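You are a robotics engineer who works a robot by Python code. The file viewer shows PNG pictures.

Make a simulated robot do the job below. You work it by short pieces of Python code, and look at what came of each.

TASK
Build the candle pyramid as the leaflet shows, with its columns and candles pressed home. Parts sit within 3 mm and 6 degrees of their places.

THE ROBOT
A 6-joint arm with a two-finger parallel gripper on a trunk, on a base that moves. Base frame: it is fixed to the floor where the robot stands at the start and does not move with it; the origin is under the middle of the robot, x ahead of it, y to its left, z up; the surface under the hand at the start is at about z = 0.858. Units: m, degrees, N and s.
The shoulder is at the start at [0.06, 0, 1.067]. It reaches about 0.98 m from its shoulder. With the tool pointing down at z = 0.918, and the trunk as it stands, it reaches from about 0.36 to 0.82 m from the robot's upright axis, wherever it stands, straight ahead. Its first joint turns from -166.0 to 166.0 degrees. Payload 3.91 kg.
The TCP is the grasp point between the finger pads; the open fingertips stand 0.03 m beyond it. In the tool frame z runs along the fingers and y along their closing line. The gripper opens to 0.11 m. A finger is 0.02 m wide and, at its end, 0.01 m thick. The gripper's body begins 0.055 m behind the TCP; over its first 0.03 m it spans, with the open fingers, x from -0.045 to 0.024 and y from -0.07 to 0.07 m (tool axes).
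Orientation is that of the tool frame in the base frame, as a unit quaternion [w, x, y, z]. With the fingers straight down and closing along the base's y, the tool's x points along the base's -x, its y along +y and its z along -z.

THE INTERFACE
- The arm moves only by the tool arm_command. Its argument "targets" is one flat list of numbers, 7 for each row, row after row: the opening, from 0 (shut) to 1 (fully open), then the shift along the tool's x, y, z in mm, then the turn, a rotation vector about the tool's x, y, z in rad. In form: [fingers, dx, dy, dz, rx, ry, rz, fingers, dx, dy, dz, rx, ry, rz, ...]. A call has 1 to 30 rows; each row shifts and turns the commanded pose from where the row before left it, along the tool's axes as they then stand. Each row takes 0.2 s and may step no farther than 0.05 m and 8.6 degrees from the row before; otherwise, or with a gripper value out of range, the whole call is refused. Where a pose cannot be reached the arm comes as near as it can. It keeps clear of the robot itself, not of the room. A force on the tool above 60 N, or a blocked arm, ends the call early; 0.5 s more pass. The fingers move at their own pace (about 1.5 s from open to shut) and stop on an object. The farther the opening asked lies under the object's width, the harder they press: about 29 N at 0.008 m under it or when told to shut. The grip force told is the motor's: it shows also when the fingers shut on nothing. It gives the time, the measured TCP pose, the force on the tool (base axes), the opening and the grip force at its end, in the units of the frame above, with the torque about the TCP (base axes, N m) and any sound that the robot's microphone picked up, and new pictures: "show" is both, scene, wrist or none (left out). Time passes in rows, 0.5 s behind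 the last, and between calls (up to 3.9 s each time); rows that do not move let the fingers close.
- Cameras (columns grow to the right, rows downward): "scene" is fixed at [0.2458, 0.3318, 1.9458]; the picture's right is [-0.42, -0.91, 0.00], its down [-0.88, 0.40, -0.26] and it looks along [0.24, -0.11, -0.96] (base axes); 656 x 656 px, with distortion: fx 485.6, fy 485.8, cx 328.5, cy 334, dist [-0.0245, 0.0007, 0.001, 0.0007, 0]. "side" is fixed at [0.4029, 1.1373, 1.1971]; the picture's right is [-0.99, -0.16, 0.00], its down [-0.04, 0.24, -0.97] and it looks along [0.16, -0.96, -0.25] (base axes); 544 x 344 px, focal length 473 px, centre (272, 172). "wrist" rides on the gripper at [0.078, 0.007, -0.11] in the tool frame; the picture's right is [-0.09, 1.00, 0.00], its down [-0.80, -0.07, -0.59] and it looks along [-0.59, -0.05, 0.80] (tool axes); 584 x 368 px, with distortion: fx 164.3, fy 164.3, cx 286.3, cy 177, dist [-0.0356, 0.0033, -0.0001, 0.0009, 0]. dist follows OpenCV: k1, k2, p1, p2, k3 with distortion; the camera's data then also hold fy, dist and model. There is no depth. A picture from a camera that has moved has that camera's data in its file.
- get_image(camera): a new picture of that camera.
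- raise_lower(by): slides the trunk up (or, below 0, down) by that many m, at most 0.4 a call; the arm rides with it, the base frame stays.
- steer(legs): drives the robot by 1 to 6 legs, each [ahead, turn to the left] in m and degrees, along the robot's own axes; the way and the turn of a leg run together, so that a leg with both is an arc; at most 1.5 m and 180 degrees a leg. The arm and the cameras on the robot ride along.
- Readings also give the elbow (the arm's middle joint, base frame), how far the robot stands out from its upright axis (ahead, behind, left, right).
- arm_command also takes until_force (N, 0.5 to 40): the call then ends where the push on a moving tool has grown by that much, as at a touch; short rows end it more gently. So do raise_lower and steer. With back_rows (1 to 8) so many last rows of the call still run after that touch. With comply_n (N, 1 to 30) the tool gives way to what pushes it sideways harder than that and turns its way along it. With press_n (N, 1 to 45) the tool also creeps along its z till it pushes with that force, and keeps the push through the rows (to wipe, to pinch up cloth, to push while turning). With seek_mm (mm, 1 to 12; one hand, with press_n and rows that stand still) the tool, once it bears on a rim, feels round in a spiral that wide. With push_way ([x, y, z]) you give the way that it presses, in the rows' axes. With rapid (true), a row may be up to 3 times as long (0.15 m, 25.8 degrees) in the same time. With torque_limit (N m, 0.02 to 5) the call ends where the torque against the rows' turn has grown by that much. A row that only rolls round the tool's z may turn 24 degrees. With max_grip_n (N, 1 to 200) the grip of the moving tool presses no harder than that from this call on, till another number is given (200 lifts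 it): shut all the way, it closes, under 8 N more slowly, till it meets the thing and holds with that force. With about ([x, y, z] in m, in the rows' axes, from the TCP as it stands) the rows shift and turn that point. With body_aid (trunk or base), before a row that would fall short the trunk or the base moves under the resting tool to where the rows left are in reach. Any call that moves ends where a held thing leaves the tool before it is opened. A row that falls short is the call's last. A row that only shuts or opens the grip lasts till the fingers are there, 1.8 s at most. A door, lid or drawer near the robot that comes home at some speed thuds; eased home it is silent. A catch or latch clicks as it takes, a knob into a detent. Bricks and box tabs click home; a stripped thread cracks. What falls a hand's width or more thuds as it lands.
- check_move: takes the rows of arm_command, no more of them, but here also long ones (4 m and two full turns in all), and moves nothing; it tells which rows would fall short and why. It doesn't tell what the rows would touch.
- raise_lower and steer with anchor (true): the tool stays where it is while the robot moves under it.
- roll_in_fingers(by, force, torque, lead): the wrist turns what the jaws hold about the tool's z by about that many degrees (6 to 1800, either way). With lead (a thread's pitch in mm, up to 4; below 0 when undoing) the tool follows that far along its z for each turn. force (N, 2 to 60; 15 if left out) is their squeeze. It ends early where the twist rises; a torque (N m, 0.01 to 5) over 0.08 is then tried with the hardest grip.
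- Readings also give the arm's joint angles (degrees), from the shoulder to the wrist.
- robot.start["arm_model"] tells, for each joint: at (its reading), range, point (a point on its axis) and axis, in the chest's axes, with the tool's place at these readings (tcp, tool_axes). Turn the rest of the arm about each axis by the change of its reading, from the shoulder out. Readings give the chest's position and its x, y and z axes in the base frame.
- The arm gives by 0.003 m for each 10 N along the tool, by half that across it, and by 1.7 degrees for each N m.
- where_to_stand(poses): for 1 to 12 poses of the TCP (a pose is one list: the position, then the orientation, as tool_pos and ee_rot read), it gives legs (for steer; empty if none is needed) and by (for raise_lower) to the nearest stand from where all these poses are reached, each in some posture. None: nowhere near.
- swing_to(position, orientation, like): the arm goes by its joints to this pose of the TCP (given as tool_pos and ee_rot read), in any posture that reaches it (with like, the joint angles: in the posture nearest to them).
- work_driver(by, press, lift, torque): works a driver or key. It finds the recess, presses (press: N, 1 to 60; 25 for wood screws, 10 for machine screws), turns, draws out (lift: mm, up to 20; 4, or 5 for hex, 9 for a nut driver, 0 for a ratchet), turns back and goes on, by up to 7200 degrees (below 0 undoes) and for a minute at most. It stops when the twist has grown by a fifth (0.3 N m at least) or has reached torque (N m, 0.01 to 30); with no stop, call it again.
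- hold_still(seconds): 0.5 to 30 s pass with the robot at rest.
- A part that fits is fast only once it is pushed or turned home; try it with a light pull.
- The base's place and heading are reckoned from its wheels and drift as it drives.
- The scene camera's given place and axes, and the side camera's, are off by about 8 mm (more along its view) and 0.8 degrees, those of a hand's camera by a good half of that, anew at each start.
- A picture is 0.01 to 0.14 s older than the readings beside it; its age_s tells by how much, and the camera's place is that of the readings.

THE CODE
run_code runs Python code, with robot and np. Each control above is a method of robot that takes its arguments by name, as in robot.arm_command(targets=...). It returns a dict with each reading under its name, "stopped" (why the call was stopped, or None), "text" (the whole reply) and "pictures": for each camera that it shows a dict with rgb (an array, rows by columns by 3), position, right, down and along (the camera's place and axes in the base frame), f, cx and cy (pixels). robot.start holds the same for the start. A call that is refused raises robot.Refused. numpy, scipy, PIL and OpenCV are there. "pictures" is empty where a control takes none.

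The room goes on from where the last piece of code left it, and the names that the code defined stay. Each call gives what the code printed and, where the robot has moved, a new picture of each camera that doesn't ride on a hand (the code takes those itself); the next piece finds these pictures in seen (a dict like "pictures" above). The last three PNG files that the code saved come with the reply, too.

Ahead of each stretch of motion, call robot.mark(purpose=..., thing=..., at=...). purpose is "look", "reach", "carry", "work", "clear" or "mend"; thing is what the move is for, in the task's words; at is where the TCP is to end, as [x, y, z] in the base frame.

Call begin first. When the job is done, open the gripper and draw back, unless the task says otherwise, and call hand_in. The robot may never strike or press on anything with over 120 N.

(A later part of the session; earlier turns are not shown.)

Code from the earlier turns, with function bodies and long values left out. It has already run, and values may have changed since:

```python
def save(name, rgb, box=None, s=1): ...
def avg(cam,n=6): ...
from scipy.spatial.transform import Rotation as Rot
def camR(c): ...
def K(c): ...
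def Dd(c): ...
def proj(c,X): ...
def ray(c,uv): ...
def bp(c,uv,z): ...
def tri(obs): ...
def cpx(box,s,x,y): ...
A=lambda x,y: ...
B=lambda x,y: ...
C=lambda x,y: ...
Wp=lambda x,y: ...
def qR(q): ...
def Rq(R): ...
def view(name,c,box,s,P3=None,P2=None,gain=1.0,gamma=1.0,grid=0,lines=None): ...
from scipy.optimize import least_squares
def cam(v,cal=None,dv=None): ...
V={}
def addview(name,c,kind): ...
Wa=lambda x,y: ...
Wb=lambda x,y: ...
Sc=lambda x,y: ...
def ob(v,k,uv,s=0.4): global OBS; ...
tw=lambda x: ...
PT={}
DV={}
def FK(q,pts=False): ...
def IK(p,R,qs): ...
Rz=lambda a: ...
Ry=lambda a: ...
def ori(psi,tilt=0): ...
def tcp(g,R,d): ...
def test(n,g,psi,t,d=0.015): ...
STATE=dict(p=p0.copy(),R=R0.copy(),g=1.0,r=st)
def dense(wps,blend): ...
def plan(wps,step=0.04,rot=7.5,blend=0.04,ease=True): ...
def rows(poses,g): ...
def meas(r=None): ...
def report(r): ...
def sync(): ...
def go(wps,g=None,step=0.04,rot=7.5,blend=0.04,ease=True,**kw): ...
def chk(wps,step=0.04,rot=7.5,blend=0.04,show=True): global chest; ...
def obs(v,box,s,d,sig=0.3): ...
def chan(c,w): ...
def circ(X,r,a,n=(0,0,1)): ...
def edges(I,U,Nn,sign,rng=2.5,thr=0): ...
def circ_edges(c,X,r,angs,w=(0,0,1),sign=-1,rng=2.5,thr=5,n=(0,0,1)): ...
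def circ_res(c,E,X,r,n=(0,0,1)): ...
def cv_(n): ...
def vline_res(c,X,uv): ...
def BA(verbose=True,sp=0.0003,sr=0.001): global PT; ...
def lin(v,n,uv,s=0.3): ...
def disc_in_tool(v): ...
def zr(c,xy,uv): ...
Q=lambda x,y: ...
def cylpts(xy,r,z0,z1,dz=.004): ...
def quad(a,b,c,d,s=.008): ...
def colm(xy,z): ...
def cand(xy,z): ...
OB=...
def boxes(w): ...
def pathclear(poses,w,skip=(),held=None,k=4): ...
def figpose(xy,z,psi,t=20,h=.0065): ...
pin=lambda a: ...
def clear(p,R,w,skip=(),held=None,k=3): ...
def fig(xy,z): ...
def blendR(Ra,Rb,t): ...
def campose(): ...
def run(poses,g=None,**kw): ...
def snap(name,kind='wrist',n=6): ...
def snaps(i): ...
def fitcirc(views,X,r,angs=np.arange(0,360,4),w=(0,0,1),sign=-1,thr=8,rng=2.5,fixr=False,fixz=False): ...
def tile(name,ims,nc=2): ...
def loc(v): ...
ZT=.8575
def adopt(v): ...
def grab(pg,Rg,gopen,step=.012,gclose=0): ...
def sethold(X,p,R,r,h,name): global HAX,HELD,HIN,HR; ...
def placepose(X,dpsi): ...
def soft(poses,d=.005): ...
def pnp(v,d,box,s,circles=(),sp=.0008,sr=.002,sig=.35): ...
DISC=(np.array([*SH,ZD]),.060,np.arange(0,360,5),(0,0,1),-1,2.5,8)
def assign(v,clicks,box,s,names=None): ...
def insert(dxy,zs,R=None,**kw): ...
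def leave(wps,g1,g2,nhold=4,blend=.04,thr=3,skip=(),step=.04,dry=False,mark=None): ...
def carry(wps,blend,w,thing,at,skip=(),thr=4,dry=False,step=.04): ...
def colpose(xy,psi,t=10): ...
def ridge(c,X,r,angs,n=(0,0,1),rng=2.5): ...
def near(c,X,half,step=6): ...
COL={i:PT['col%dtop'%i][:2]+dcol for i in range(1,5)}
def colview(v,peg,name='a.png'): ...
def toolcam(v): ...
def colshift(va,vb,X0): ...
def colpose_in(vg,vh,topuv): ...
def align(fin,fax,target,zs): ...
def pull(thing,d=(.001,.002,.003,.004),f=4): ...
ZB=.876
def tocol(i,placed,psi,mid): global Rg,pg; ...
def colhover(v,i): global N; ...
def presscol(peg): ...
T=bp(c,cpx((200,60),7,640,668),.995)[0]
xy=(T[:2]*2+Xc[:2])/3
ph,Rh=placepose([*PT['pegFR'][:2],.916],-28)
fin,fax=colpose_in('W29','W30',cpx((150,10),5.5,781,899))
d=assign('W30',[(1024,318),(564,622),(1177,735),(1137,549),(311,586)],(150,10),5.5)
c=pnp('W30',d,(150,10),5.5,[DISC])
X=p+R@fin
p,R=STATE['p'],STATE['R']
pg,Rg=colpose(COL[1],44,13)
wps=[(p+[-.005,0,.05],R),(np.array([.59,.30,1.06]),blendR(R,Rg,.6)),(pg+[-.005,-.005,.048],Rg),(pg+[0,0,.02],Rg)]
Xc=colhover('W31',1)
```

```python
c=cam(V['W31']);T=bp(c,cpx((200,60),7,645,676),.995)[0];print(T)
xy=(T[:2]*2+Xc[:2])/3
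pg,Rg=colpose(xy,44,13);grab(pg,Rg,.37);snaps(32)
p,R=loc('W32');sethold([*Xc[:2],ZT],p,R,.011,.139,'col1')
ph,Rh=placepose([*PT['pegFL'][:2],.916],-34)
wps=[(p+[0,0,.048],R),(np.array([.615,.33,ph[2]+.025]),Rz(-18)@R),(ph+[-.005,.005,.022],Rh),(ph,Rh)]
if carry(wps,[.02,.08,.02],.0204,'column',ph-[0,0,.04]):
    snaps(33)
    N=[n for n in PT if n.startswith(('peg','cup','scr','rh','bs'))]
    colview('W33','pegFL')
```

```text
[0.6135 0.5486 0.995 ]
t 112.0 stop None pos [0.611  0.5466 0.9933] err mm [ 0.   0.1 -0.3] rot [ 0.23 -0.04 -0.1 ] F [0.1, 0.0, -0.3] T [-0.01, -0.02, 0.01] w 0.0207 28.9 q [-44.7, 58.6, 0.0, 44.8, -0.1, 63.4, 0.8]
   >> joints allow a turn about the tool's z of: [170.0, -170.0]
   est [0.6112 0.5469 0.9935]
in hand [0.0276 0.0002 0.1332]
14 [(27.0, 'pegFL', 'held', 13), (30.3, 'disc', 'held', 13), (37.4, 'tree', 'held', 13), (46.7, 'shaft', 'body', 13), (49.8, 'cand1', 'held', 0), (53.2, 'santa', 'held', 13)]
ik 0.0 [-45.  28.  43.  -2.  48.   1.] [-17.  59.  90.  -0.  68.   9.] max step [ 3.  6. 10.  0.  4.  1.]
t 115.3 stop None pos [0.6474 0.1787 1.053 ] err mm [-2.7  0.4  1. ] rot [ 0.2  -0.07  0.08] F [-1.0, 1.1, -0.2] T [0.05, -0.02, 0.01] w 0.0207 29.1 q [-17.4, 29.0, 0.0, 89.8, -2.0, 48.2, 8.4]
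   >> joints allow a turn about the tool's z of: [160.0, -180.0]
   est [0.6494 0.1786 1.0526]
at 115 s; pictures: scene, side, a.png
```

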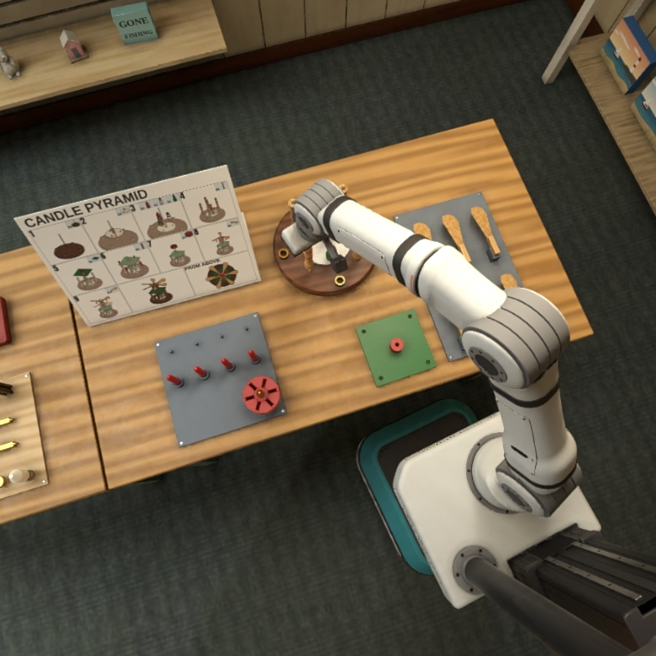

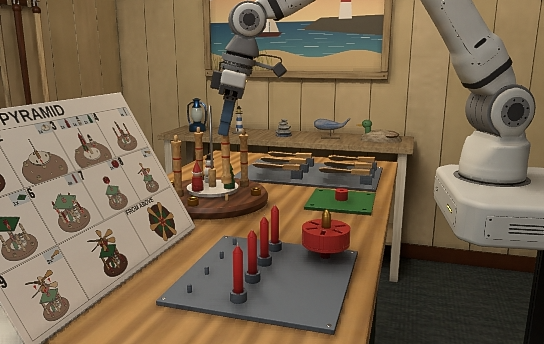

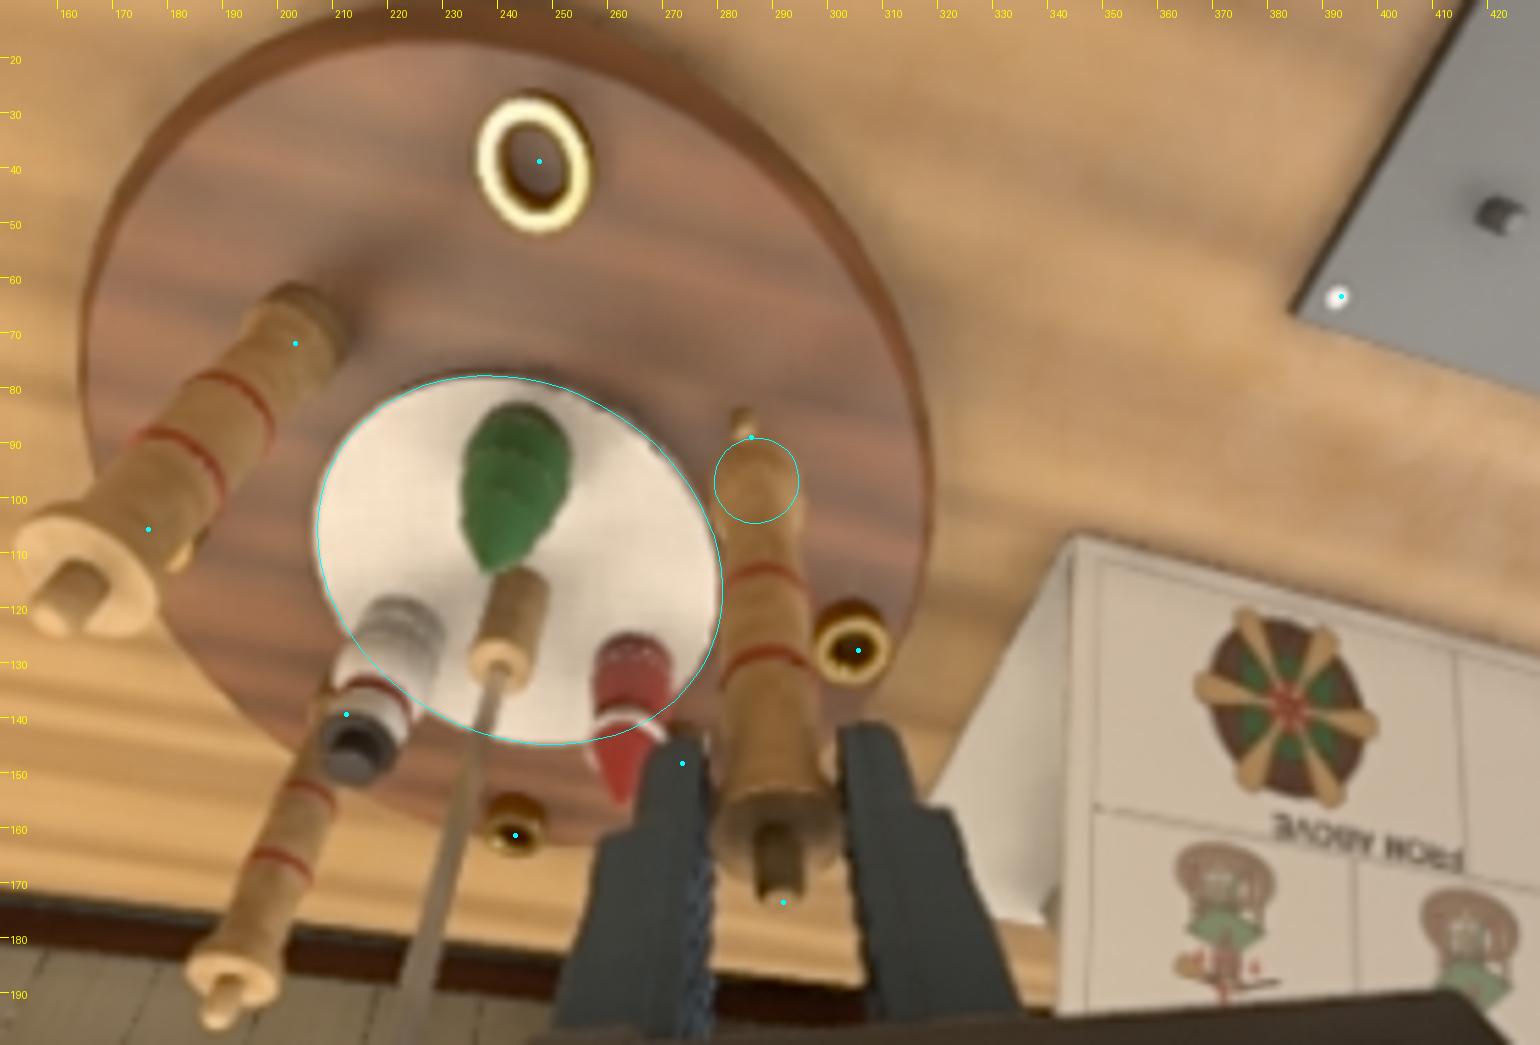

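```python
fin,fax=colpose_in('W32','W33',cpx((150,10),5.5,781,901))
d=assign('W33',[(534,165),(851,650),(514,838),(1337,297)],(150,10),5.5)
c=pnp('W33',d,(150,10),5.5,[DISC]);adopt('W33');p,R=loc('W33');obs('W33',(150,10),5.5,d,.35)
X=p+R@fin;print('foot',X,'axis',R@fax,'peg',PT['pegFL'],proj(c,[*PT['pegFL'][:2],.882]),cpx((150,10),5.5,744,424))
if np.linalg.norm(X[:2]-PT['pegFL'][:2])<.004: presscol('pegFL')
```

```text
foot at grip [ 0.0275 -0.0004  0.1333] [(27, 0.1)] ring shifts mm [[-0.13  0.15]
 [ 0.06  0.08]]
top [-0.0031 -0.0003 -0.0008] lean mm [-0.1 -0.5]
W33 dv [-0.6   1.11  0.47] [ 0.03 -0.01 -0.05] {'cupfront': [0.0, -0.2], 'cupleft': [0.7, 0.1], 'cupback': [-0.1, -0.4], 'scrC': [-0.2, 0.1]} [(66, 0.14)]
foot [0.6521 0.1805 0.917 ] axis [-0.0029 -0.0041  1.    ] peg [0.6532 0.1789 0.8882] [[285.1899  87.4805]] [284.7727  86.5909]
t 118.5 stop stopped in row 12: the force on the tool changed by as much as was asked; the commanded pose now lies on the row's line, as far along as the tool got pos [0.6503 0.1765 1.0123] err mm [-0.  -2.2  7.3] rot [-0.1  -0.14  0.05] F [0.2, 0.1, 0.7] T [0.04, -0.01, -0.02] w 0.0207 29.4 q [-17.3, 31.7, 0.0, 92.2, -2.5, 43.3, 8.8]
   >> joints allow a turn about the tool's z of: [160.0, -180.0] | heard: snap | stopped in row 12: the force on the tool changed by as much as was asked; the commanded pose now lies on the row's line, as far along as the tool got
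   est [0.6505 0.1772 1.0118]
foot [0.6535 0.1773 0.8758]
t 120.0 stop stopped in row 4: the force on the tool changed by as much as was asked; the commanded pose now lies on the row's line, as far along as the tool got pos [0.6506 0.1766 1.0124] err mm [ 0.1 -0.6 -3.4] rot [-0.07  0.15  0.09] F [-1.1, -0.4, -3.0] T [0.05, 0.08, -0.01] w 0.0207 29.2 q [-17.3, 31.8, 0.0, 92.0, -2.5, 43.6, 8.8]
   >> joints allow a turn about the tool's z of: [160.0, -180.0] | stopped in row 4: the force on the tool changed by as much as was asked; the commanded pose now lies on the row's line, as far along as the tool got
   est [0.6508 0.1774 1.0125]
   rose 0.7 mm
at 120 s; pictures: scene, side
```

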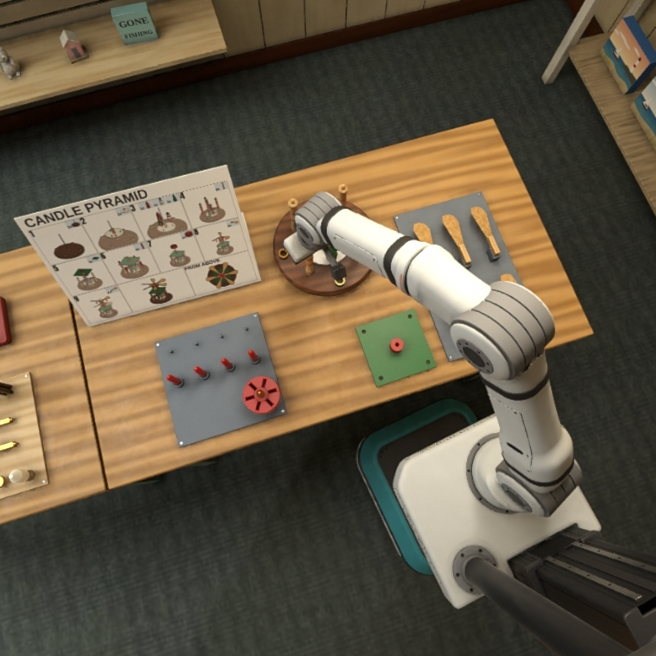

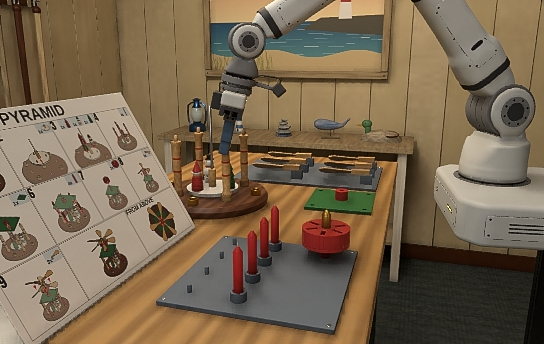

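```python
import time;t0=time.time()
BA(['shaft','peg','cup','r','cand','hub','bs'],sp=0.0006,sr=0.0017);print(time.time()-t0)
SH=PT['shaft_bot'][:2].copy()
OB['cpegFL']=colm(PT['pegFL'],ZB)
p,R=STATE['p'],STATE['R'];Rg=ori(-6.5,0);pg=np.array([*PT['roof_top'][:2],.8575+.0035+.03])
wps=[(p+[-.008,0,.05],R),(pg+[.04,.01,.11],Rg),(pg+[0,0,.06],Rg),(pg+[0,0,.028],Rg)]
_=leave(wps,.35,.44,blend=[.025,.08,.03],mark=dict(purpose='reach',thing='roof',at=list(pg)))
snaps(34)
N=[n for n in PT if n.startswith(('cup','scr','cand','hub','r','bs'))]
view('a.png',cam(V['W34']),(100,0,480,210),4,[PT[n] for n in N],grid=10,gamma=.7)
view('b.png',cam(V['S34']),(265,175,385,305),8,[[*PT[n][:2],ZB+.1375] for n in PT if n.startswith('peg')],grid=10,gamma=.8)
view('c.png',cam(V['D34']),(160,95,280,225),8,[[*PT[n][:2],ZB+.1375] for n in PT if n.startswith('peg')],grid=10,gamma=.8)
```

```text
rms 0.6392612702723436 fix [ 0.2  0.6 -0.   0.4 -0.2  0.7 -0.5  1.2  1.3 -0.4 -0.4  0.4 -0.8 -1.1  0.8  0.   0.2  0.1 -0.8 -0.8 -0.4 -0.3 -0.9  0.8 -0.9 -1.5] [ 1.1 -1.6  1.8  0.4 -1.3 -0.9 -1.5  0.6] [-0.6  0.9 -1.3 -0.8  0.1]
scene [3.8 3.7 9.6] [-0.35  1.05 -0.58] sd [2.2 2.2 1.1] [0.11 0.12 0.06]
side [-3.1 -1.3 -5.2] [ 0.14 -0.09 -0.34] sd [1.1 1.3 1.3] [0.06 0.08 0.06]
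wrist [-3.8 -4.5 -0.7] [-0.21 -0.65  0.29] sd [0.3 0.3 0.4] [0.05 0.06 0.06]
S0 44 rms 0.24 [] 
D0 37 rms 0.38 [('cupback', [-1.7, 0.2])] 
W0 21 rms 0.23 [] ([0.1, -0.0, 1.0], [0.02, 0.03, -0.04])
W1 21 rms 0.19 [] ([0.1, -0.0, -0.0], [-0.01, -0.07, 0.03])
W2 11 rms 0.24 [] ([0.2, -0.9, 0.2], [0.08, -0.06, 0.02])
W4 9 rms 0.28 [] ([0.1, -1.4, -0.0], [-0.02, 0.05, -0.06])
W6 6 rms 0.20 [] ([0.1, 0.3, 0.2], [-0.01, 0.03, 0.0])
W7 6 rms 0.26 [] ([-0.1, 0.4, -0.0], [-0.0, -0.06, 0.06])
W5 6 rms 0.40 [('cupleft', [-1.2, 0.1])] ([-0.6, 0.4, 0.5], [0.09, 0.02, -0.09])
W8 14 rms 0.15 [] ([0.3, -0.2, 0.1], [0.02, 0.02, 0.01])
W9 5 rms 0.27 [] ([0.7, 0.3, -0.3], [0.03, -0.09, -0.12])
W10 3 rms 0.19 [] ([-0.2, 0.2, 0.0], [-0.02, 0.04, 0.08])
W11 7 rms 0.14 [] ([-0.4, 0.2, 0.3], [0.02, 0.02, -0.01])
W13 4 rms 0.28 [] ([0.7, -0.7, -0.5], [-0.05, 0.04, 0.09])
W15 6 rms 0.15 [] ([0.0, 1.1, 0.1], [0.02, 0.02, -0.0])
W19 6 rms 0.21 [] ([-0.7, 0.4, -0.5], [0.03, 0.04, 0.07])
W21 8 rms 0.19 [] ([-0.1, -0.2, -0.2], [-0.02, -0.03, 0.01])
W23 5 rms 0.27 [] ([0.3, 0.0, -0.4], [-0.09, 0.07, 0.0])
W27 5 rms 0.10 [] ([0.2, -0.2, 0.1], [0.01, 0.04, -0.03])
W30 5 rms 0.09 [] ([-0.0, 0.2, 0.3], [0.03, 0.0, -0.01])
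W33 4 rms 0.28 [] ([-0.2, 0.7, 0.0], [0.05, 0.01, -0.02])
bs1 [ 0.2992 -0.2529  0.8572] [0.7 0.8 0.5]
bs2 [ 0.3288 -0.0309  0.8571] [0.6 0.7 0.5]
bs3 [ 0.6985 -0.0803  0.857 ] [0.5 0.5 0.5]
bs4 [ 0.6689 -0.3018  0.8571] [1.1 1.  0.6]
cand1 [0.5396 0.5585 0.9376] [0.6 0.7 0.5]
cand2 [0.5318 0.4992 0.9377] [0.5 0.7 0.5]
cand3 [0.5242 0.4394 0.9375] [0.5 0.6 0.5]
cand4 [0.5164 0.3801 0.9375] [0.4 0.4 0.5]
cupback [0.8076 0.0996 0.8889] [0.3 0.3 0.4]
cupfront [0.5978 0.1273 0.8888] [0.3 0.3 0.4]
cupleft [0.7167 0.2186 0.8889] [0.3 0.3 0.4]
cupright [0.6889 0.0084 0.8889] [0.3 0.3 0.4]
hubtop [0.4275 0.3973 0.9397] [0.4 0.5 0.5]
pegBL [0.7676 0.1632 0.8885] [0.3 0.3 0.4]
pegBR [0.7525 0.0487 0.8886] [0.3 0.3 0.4]
pegFL [0.6532 0.1786 0.8883] [0.3 0.3 0.4]
pegFR [0.638  0.0639 0.8884] [0.3 0.3 0.4]
rc1 [0.4876 0.1391 0.8575] [0.6 0.6 0.5]
rc2 [ 0.4699 -0.0072  0.8575] [0.5 0.5 0.5]
rc3 [0.3252 0.0081 0.8574] [0.6 0.7 0.5]
rc4 [0.3409 0.1547 0.8575] [0.4 0.6 0.5]
rh1 [0.4701 0.1252 0.8575] [0.4 0.5 0.5]
rh2 [0.4571 0.01   0.8576] [0.4 0.4 0.5]
rh3 [0.3422 0.0228 0.8574] [0.5 0.6 0.5]
rh4 [0.355  0.1381 0.8574] [0.4 0.5 0.5]
roof_top [0.4061 0.074  0.8794] [0.3 0.4 0.6]
shaft_bot [0.7028 0.1136 0.8767] [0.2 0.2 1. ]
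shaft_top [0.7029 0.1135 1.0738] [0.2 0.3 0.5]
20.180501699447632
12 [(7.5, 'cpegFL', 'tip+', 0), (13.3, 'roofboss', 'tip+', 11), (26.6, 'shaft', 'body', 0), (33.9, 'tree', 'tip-', 0), (56.1, 'santa', 'tip-', 0)]
ik 0.0 [-17.  12.  91.  -3.  27.   9.] [-12.  32. 136.  -0.  49.  19.] max step [1. 3. 7. 0. 6. 2.]
t 123.2 stop None pos [0.4065 0.0735 0.9194] err mm [ 0.4 -0.5  0.4] rot [ 0.09 -0.46  0.08] F [0.3, -0.7, 0.2] T [0.03, 0.01, -0.02] w 0.0487 0.1 q [-12.0, 17.0, 0.0, 136.3, -0.1, 26.2, 18.4]
   >> joints allow a turn about the tool's z of: [150.0, -190.0]
   est [0.4065 0.0739 0.9191]
at 123 s; pictures: scene, side, a.png, b.png, c.png
```

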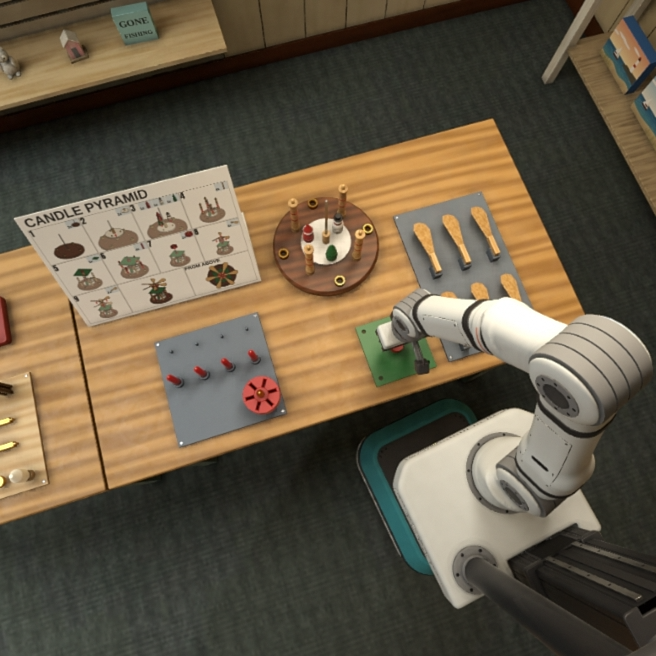

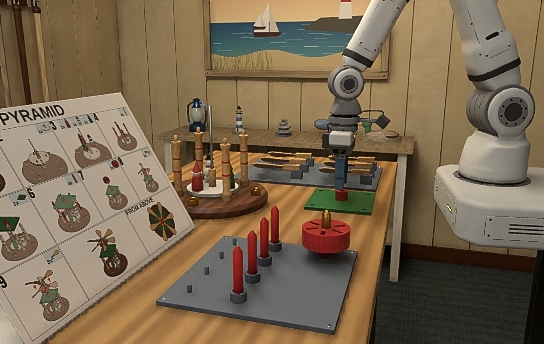

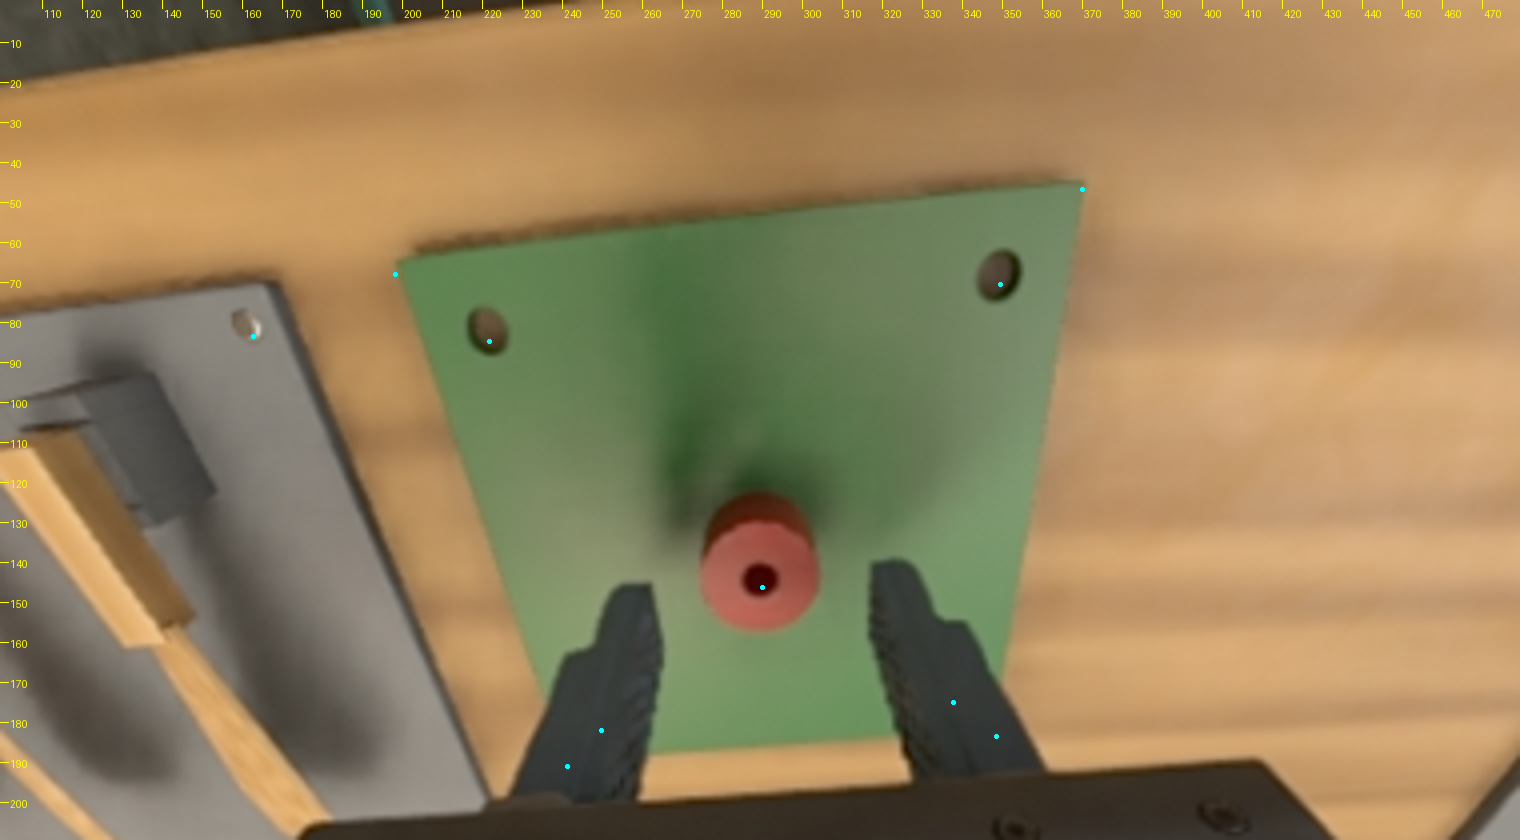

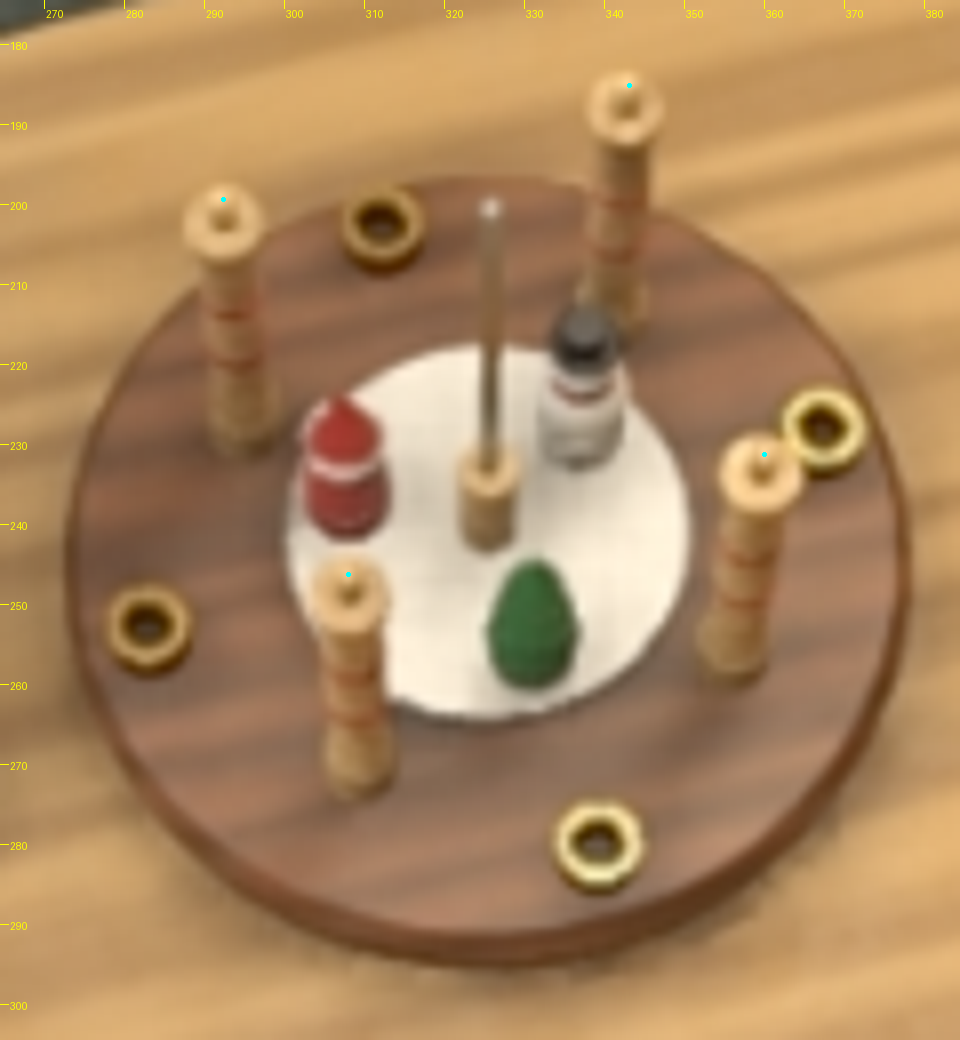

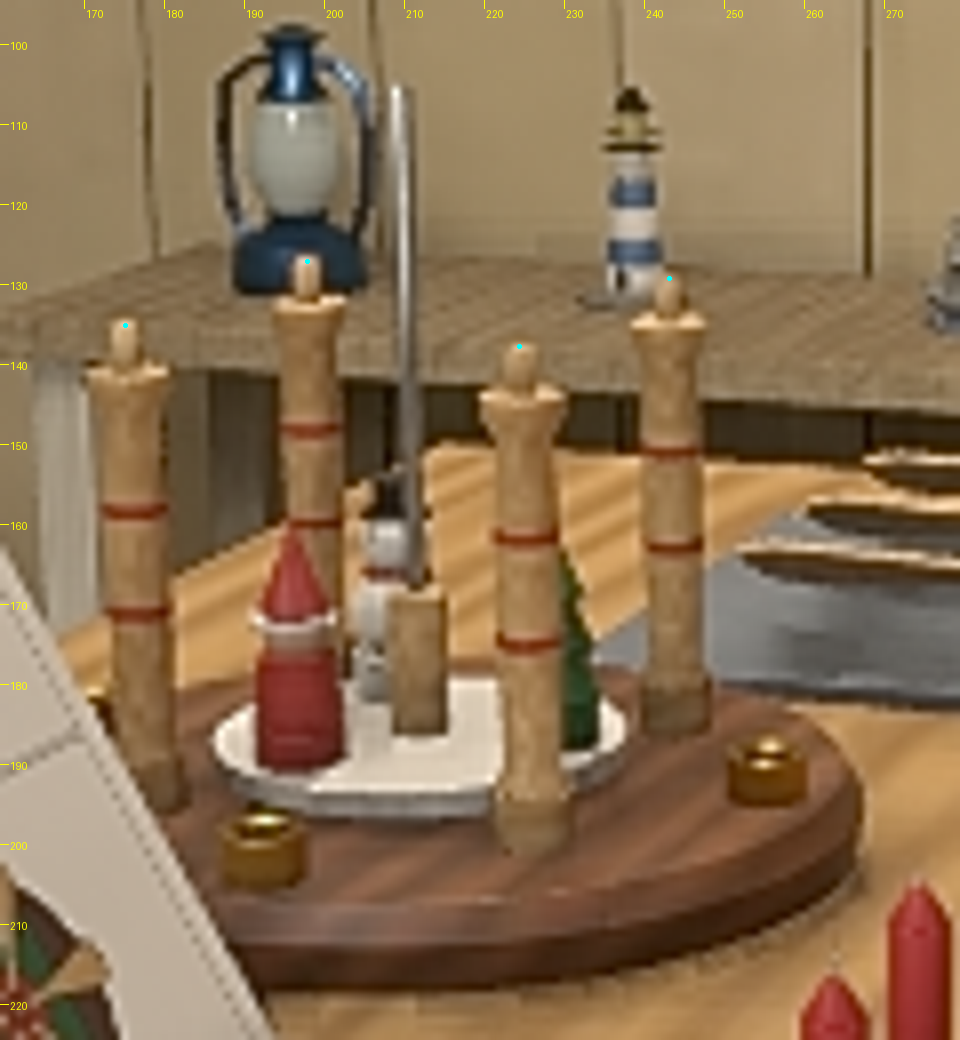

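```python
d=assign('W34',[(488,330),(999,275),(760,579),(397,261),(1085,181),(247,325)],(100,0),4)
c=pnp('W34',d,(100,0),4,sr=.004,sp=.001);adopt('W34');obs('W34',(100,0),4,d,.35);p,R=loc('W34')
print(p,np.degrees(Rot.from_matrix(R@Rg.T).as_rotvec()))
Xb=bp(c,cpx((100,0),4,760,579),PT['roof_top'][2])[0];print(Xb)
pg=np.array([*Xb[:2],.8575+.004+.03]);grab(pg,Rg,.44,step=.014);snaps(35)
view('a.png',cam(V['W35']),(150,0,430,210),5.5,[PT[n] for n in N],grid=10,gamma=.7)
```

```text
W34 dv [1.96 0.06 0.54] [ 0.02 -0.04  0.28] {'rh3': [-0.3, 0.0], 'rh4': [0.5, 0.1], 'roof_top': [0.3, 0.2], 'rc3': [-1.1, 0.1], 'rc4': [-0.4, -0.2], 'bs2': [0.5, -0.2]} []
[0.4084 0.074  0.9196] [ 0.0592 -0.1643  0.3163]
[0.4059 0.0738 0.8794]
t 125.1 stop None pos [0.4048 0.0738 0.8898] err mm [-1.1  0.  -1.7] rot [ 0.11 -0.01 -0.27] F [0.5, -0.7, -0.4] T [-0.12, -0.07, -0.02] w 0.0295 28.9 q [-11.9, 21.5, 0.0, 137.0, 0.4, 21.5, 18.4]
   >> joints allow a turn about the tool's z of: [150.0, -190.0]
   est [0.4057 0.0739 0.8908]
at 125 s; pictures: scene, side, a.png
```

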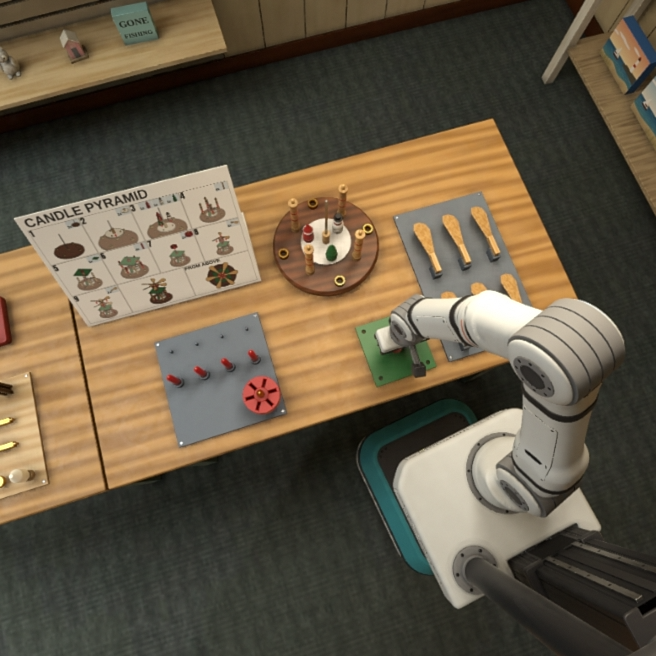

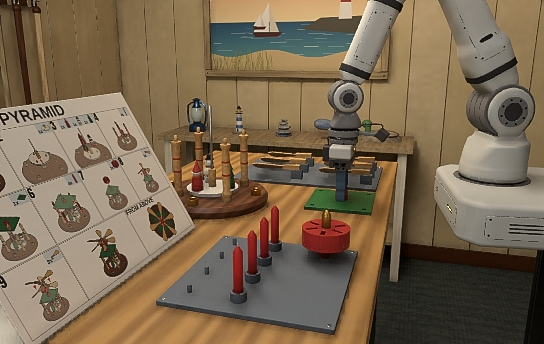

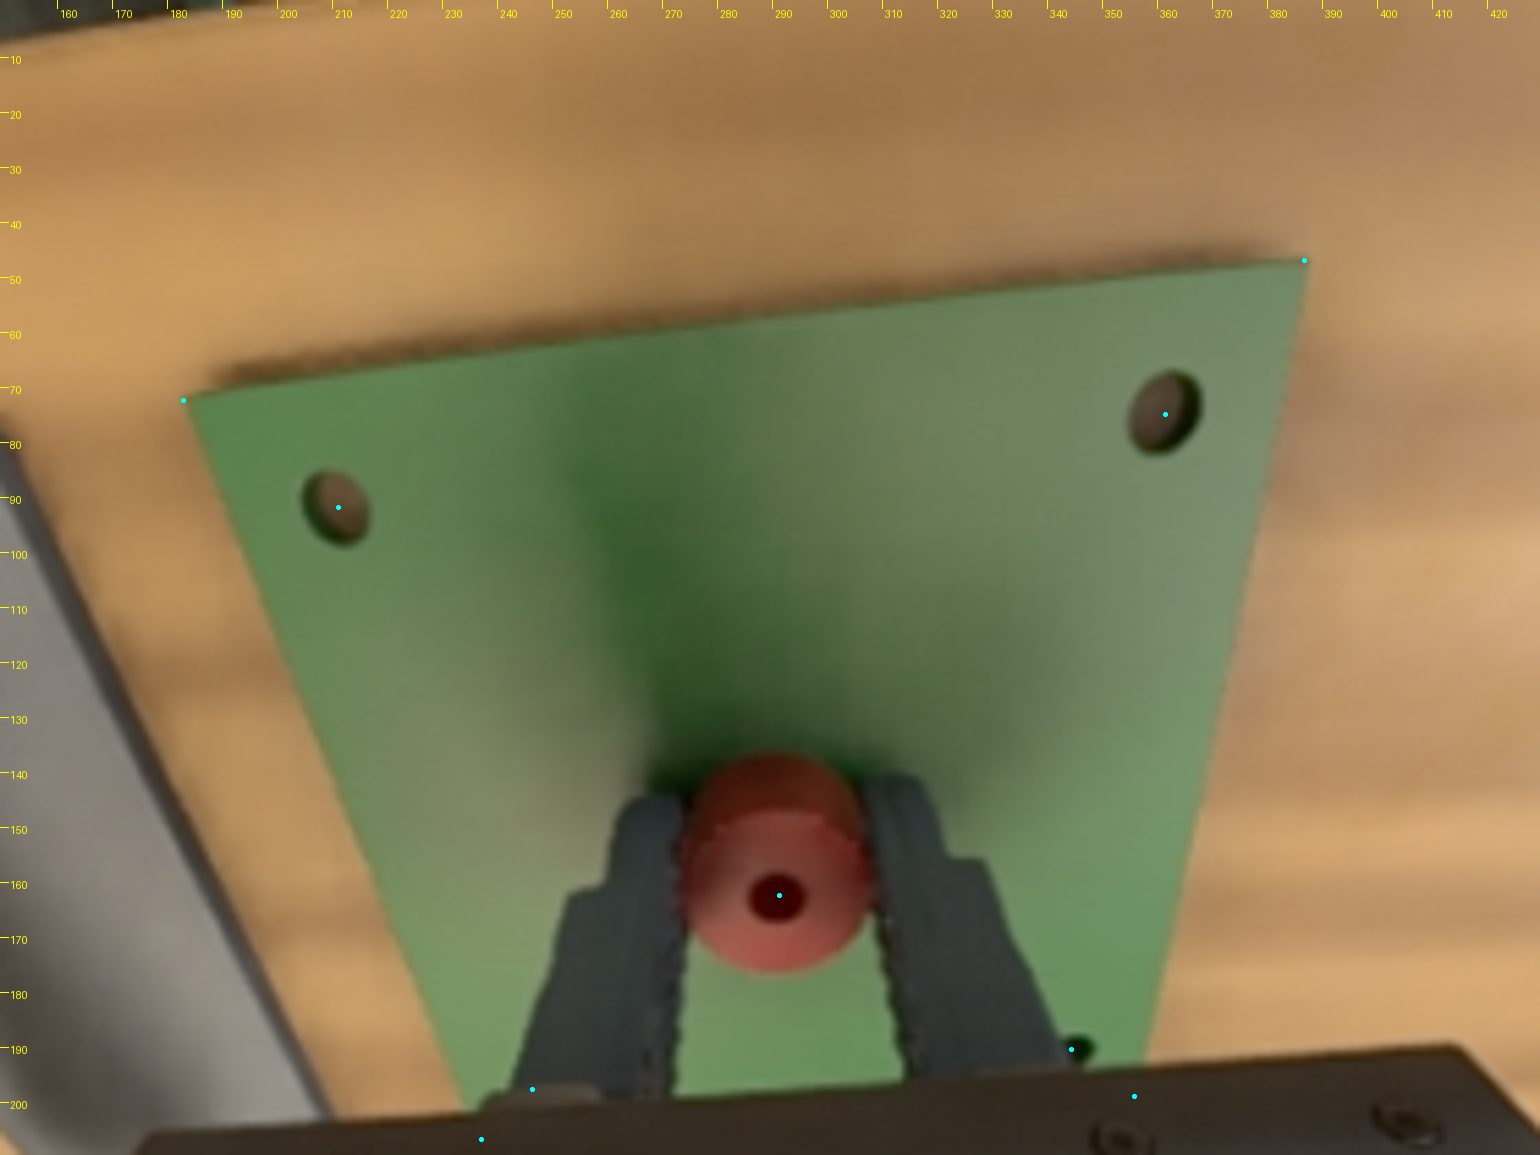

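```python
d=assign('W35',[(336,509),(1165,413),(777,898),(184,399),(1309,261)],(150,0),5.5)
c=pnp('W35',d,(150,0),5.5,sr=.004,sp=.001);adopt('W35');p,R=loc('W35')
RH=np.array([PT['rh%d'%i] for i in(1,2,3,4)]);PG=np.array([PT[n] for n in('pegBL','pegBR','pegFR','pegFL')])
def yawof(A,B):
    a=A[:,:2]-A[:,:2].mean(0);b=B[:,:2]-B[:,:2].mean(0);return np.degrees(np.arctan2((a[:,0]*b[:,1]-a[:,1]*b[:,0]).sum(),(a*b).sum()))
dy=yawof(RH,PG);print(dy,RH.mean(0),PG.mean(0))
ROOF={n:R.T@(PT[n]-p) for n in PT if n.startswith(('rh','rc','roof'))}
sethold([*RH.mean(0)[:2],.8505],p,R,.08,.01,'roofboss');HIN=R.T@(np.array([*RH.mean(0)[:2],.8505])-p)
ph,Rh=placepose([*SH,1.074+.010],dy)
wps=[(p+[0,0,.08],R),(np.array([.54,.09,ph[2]+.005]),Rh),(ph+[-.02,0,.012],Rh),(ph,Rh)]
def roofview(v,name='a.png'):
    p,R=loc(v);tops=[[*x[:2],ZB+.1375] for x in PG]
    view(name,cv_(v),(60,0,520,210),3.4,[PT[n] for n in PT if n.startswith(('bs','scr','cand'))]+[p+R@x for x in ROOF.values()]+tops,grid=10,gamma=.7)
    C_=[p+R@ROOF['rc%d'%i] for i in(1,2,3,4,1)]
    return C_
if carry(wps,[.05,.08,.02],.0295,'roof',ph-[0,0,.084]):
    snaps(36);C_=roofview('W36')
    view('b.png',cam(V['S36']),(265,140,395,280),8,None,grid=10,gamma=.8,lines=[np.array(C_)])
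    view('c.png',cam(V['D36']),(160,70,280,150),10,[PT['shaft_top']],grid=10,gamma=.8,lines=[np.array(C_)])
```

```text
W35 dv [ 0.07  0.17 -0.53] [-0.14  0.01  0.03] {'rh3': [0.2, -0.4], 'rh4': [0.3, 0.4], 'roof_top': [0.2, -0.2], 'rc3': [-0.5, 0.2], 'rc4': [-0.4, -0.1]} []
-1.180537613262661 [0.4061 0.074  0.8575] [0.7028 0.1136 0.8885]
in hand [-0.0003  0.      0.0398]
14 [(10.0, 'shaft', 'held', 13), (60.3, 'cpegFR', 'held', 8), (67.2, 'cpegFL', 'held', 8), (69.0, 'cpegBL', 'held', 13), (69.0, 'cpegBR', 'held', 13), (98.9, 'cupfront', 'held', 3)]
ik 0.0 [-12.   9.  60.  -0.  23.  18.] [-10.  39. 137.  -0.  80.  19.] max step [ 0.  6. 10.  0.  7.  0.]
t 128.6 stop None pos [0.7017 0.1098 1.1248] err mm [-0.8 -3.9  1. ] rot [-0.13 -0.   -0.06] F [1.0, 0.4, -0.9] T [-0.01, 0.01, -0.03] w 0.0294 29.3 q [-9.8, 38.7, 0.0, 61.0, -0.1, 80.3, 17.6]
   >> joints allow a turn about the tool's z of: [150.0, -190.0]
   est [0.7023 0.1124 1.124 ]
at 129 s; pictures: scene, side, a.png, b.png, c.png
```

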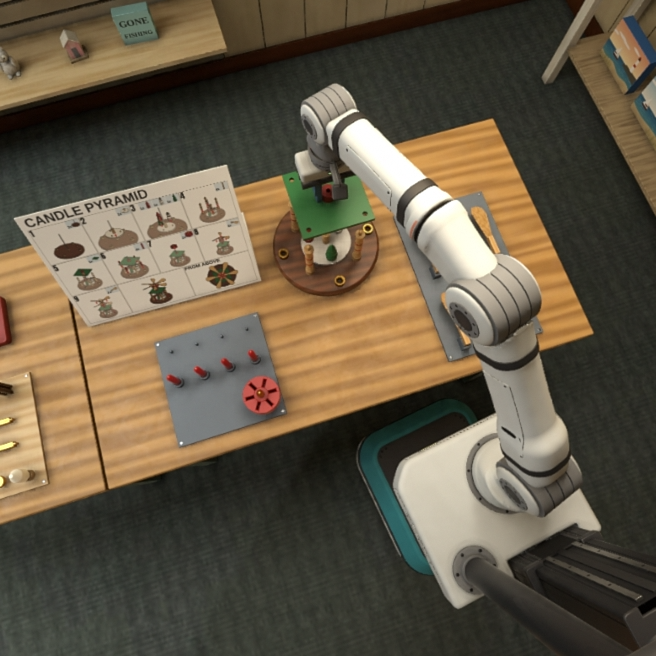

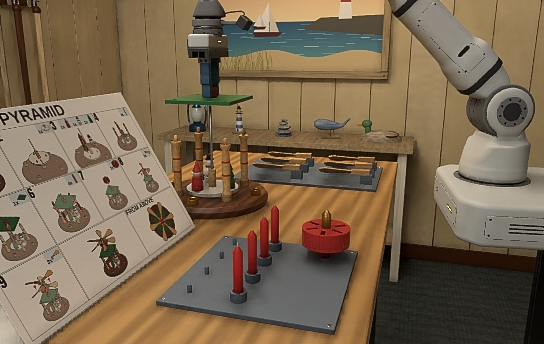

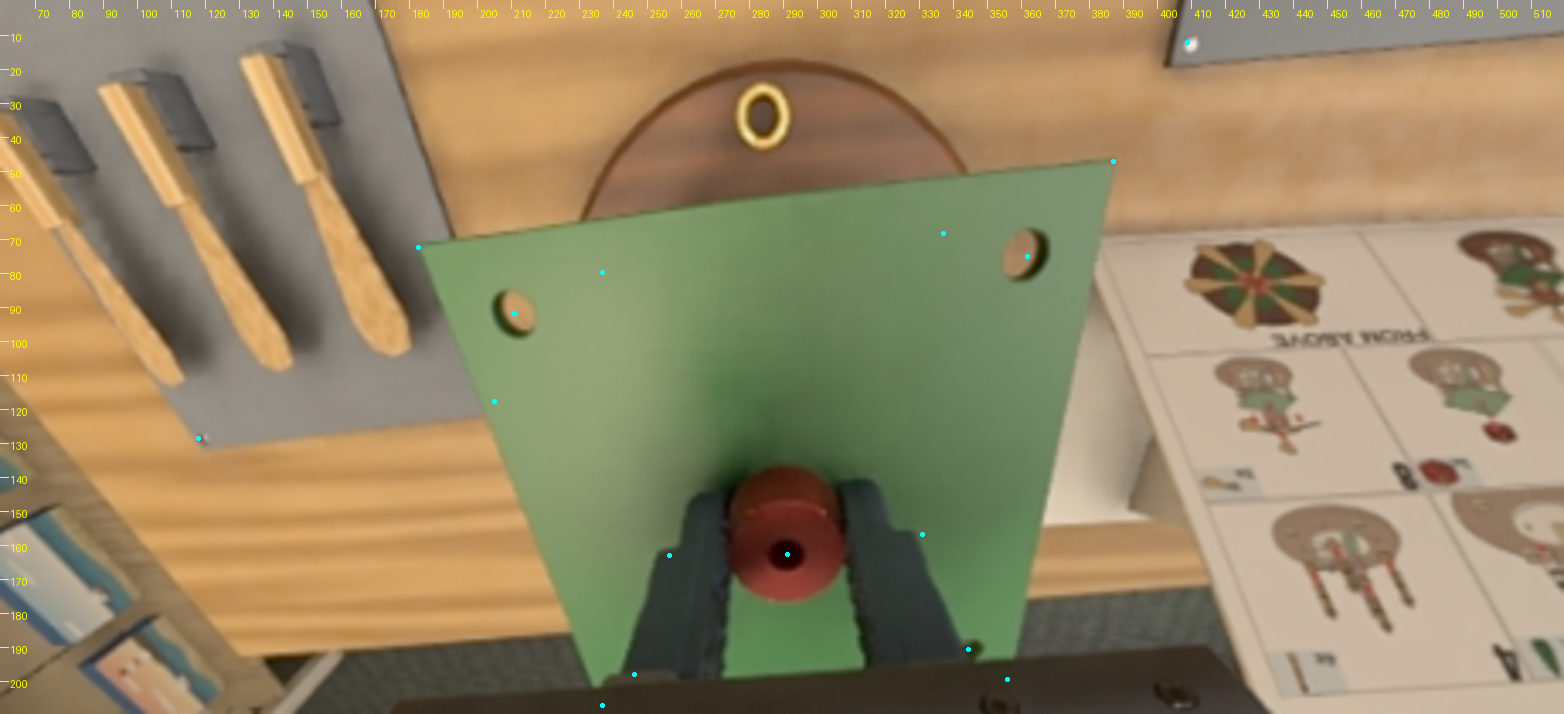

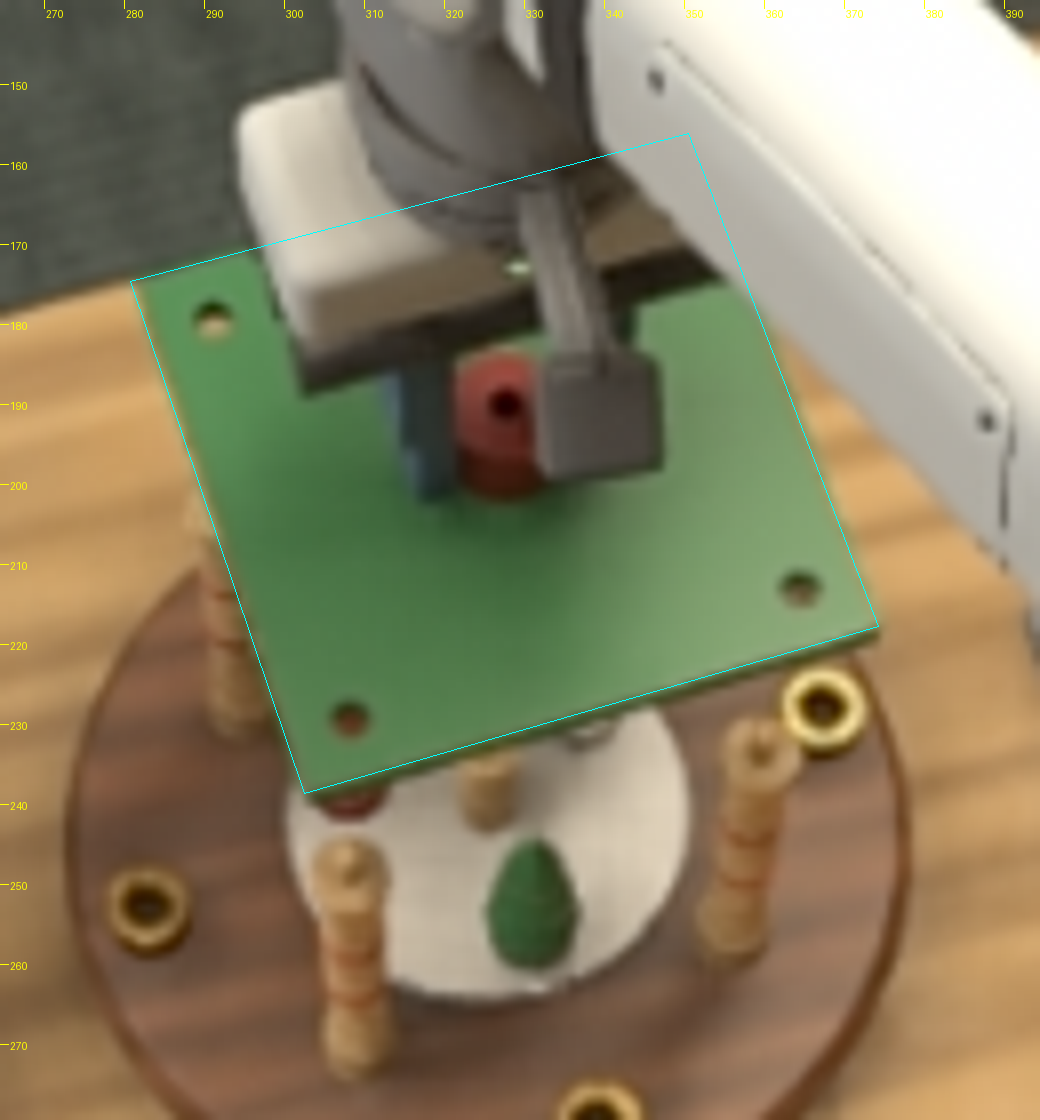

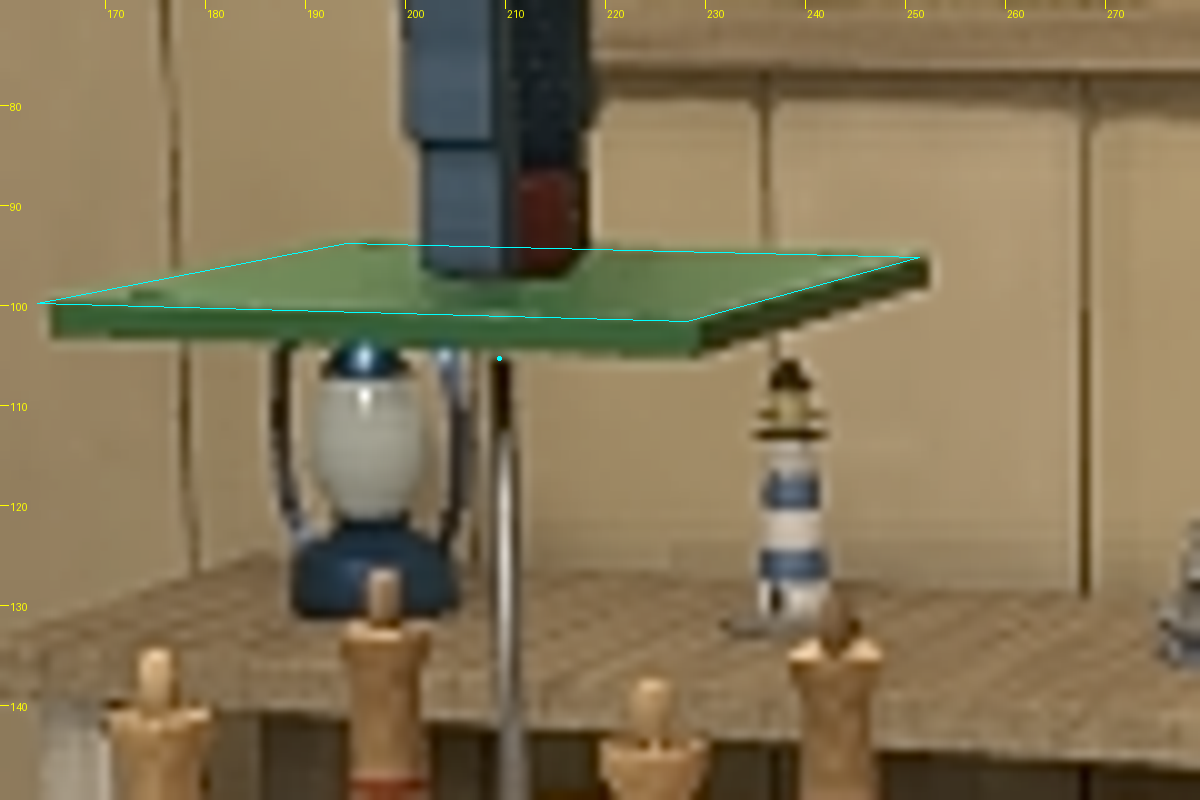

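```python
def joint(v,static,held,sp=.0015,sr=.003):
    def f(x):
        c=cam(V[v],None,x);p=V[v]['p']+x[:3];R=Rot.from_rotvec(x[3:]).as_matrix()@V[v]['R']
        return np.concatenate([(proj(c,X)[0]-uv)/s for X,uv,s in static]+[(proj(cf,p+R@Xt)[0]-uv)/s for cf,Xt,uv,s in held]+[x/([sp]*3+[sr]*3)])
    s=least_squares(f,np.zeros(6),x_scale=.001,loss='soft_l1',f_scale=1.5);DV[v]=s.x
    print('dv',np.round(s.x[:3]*1e3,2),np.round(np.degrees(s.x[3:]),2),'res',np.round(s.fun[:-6],1));return loc(v)
cS=cam(V['S0']);cD=cam(V['D0'])
w_=lambda x,y:cpx((60,0),3.4,x,y);s_=lambda x,y:cpx((265,140),8,x,y);d_=lambda x,y:cpx((160,70),10,x,y)
p,R=joint('W36',[(PT['cupfront'],w_(763,116),.3),(PT['scrC'],w_(1191,44),.4),(PT['bs4'],w_(203,439),.8)],
 [(cS,ROOF['rh1'],s_(213,321),.3),(cS,ROOF['rh4'],s_(350,720),.3),(cS,ROOF['rh3'],s_(801,589),.3),(cS,ROOF['roof_top'],s_(506,404),.3),
  (cD,ROOF['rc1'],d_(50,304),.4),(cD,ROOF['rc3'],d_(930,258),.4),(cD,ROOF['rc4'],d_(697,323),.5)])
print(p+R@HIN,SH,'axis',R@HAX,'yaw',yawof(np.array([p+R@ROOF['rh%d'%i] for i in(1,2,3,4)]),PG))
print('shaft top in scene',bp(cS,B(332,106),1.0738),'side',proj(cD,PT['shaft_top']))
```

```text
dv [-1.01 -1.09  0.13] [-0.1   0.13 -0.03] res [ 0.1 -1.7 -0.3  0.9  0.1  0.2  0.8 -0.6  0.1  0.5  0.1  1.4  0.   1.4 -1.5 -0.2 -1.1 -0.6 -0.7 -0.5]
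[0.7015 0.1112 1.0844] [0.7028 0.1136] axis [0.003  0.0019 1.    ] yaw 0.04414163555534701
shaft top in scene [[0.7032 0.1141 1.0738]] side [[209.4447 105.366 ]]
at 129 s; pictures: none, as the robot has not moved
```

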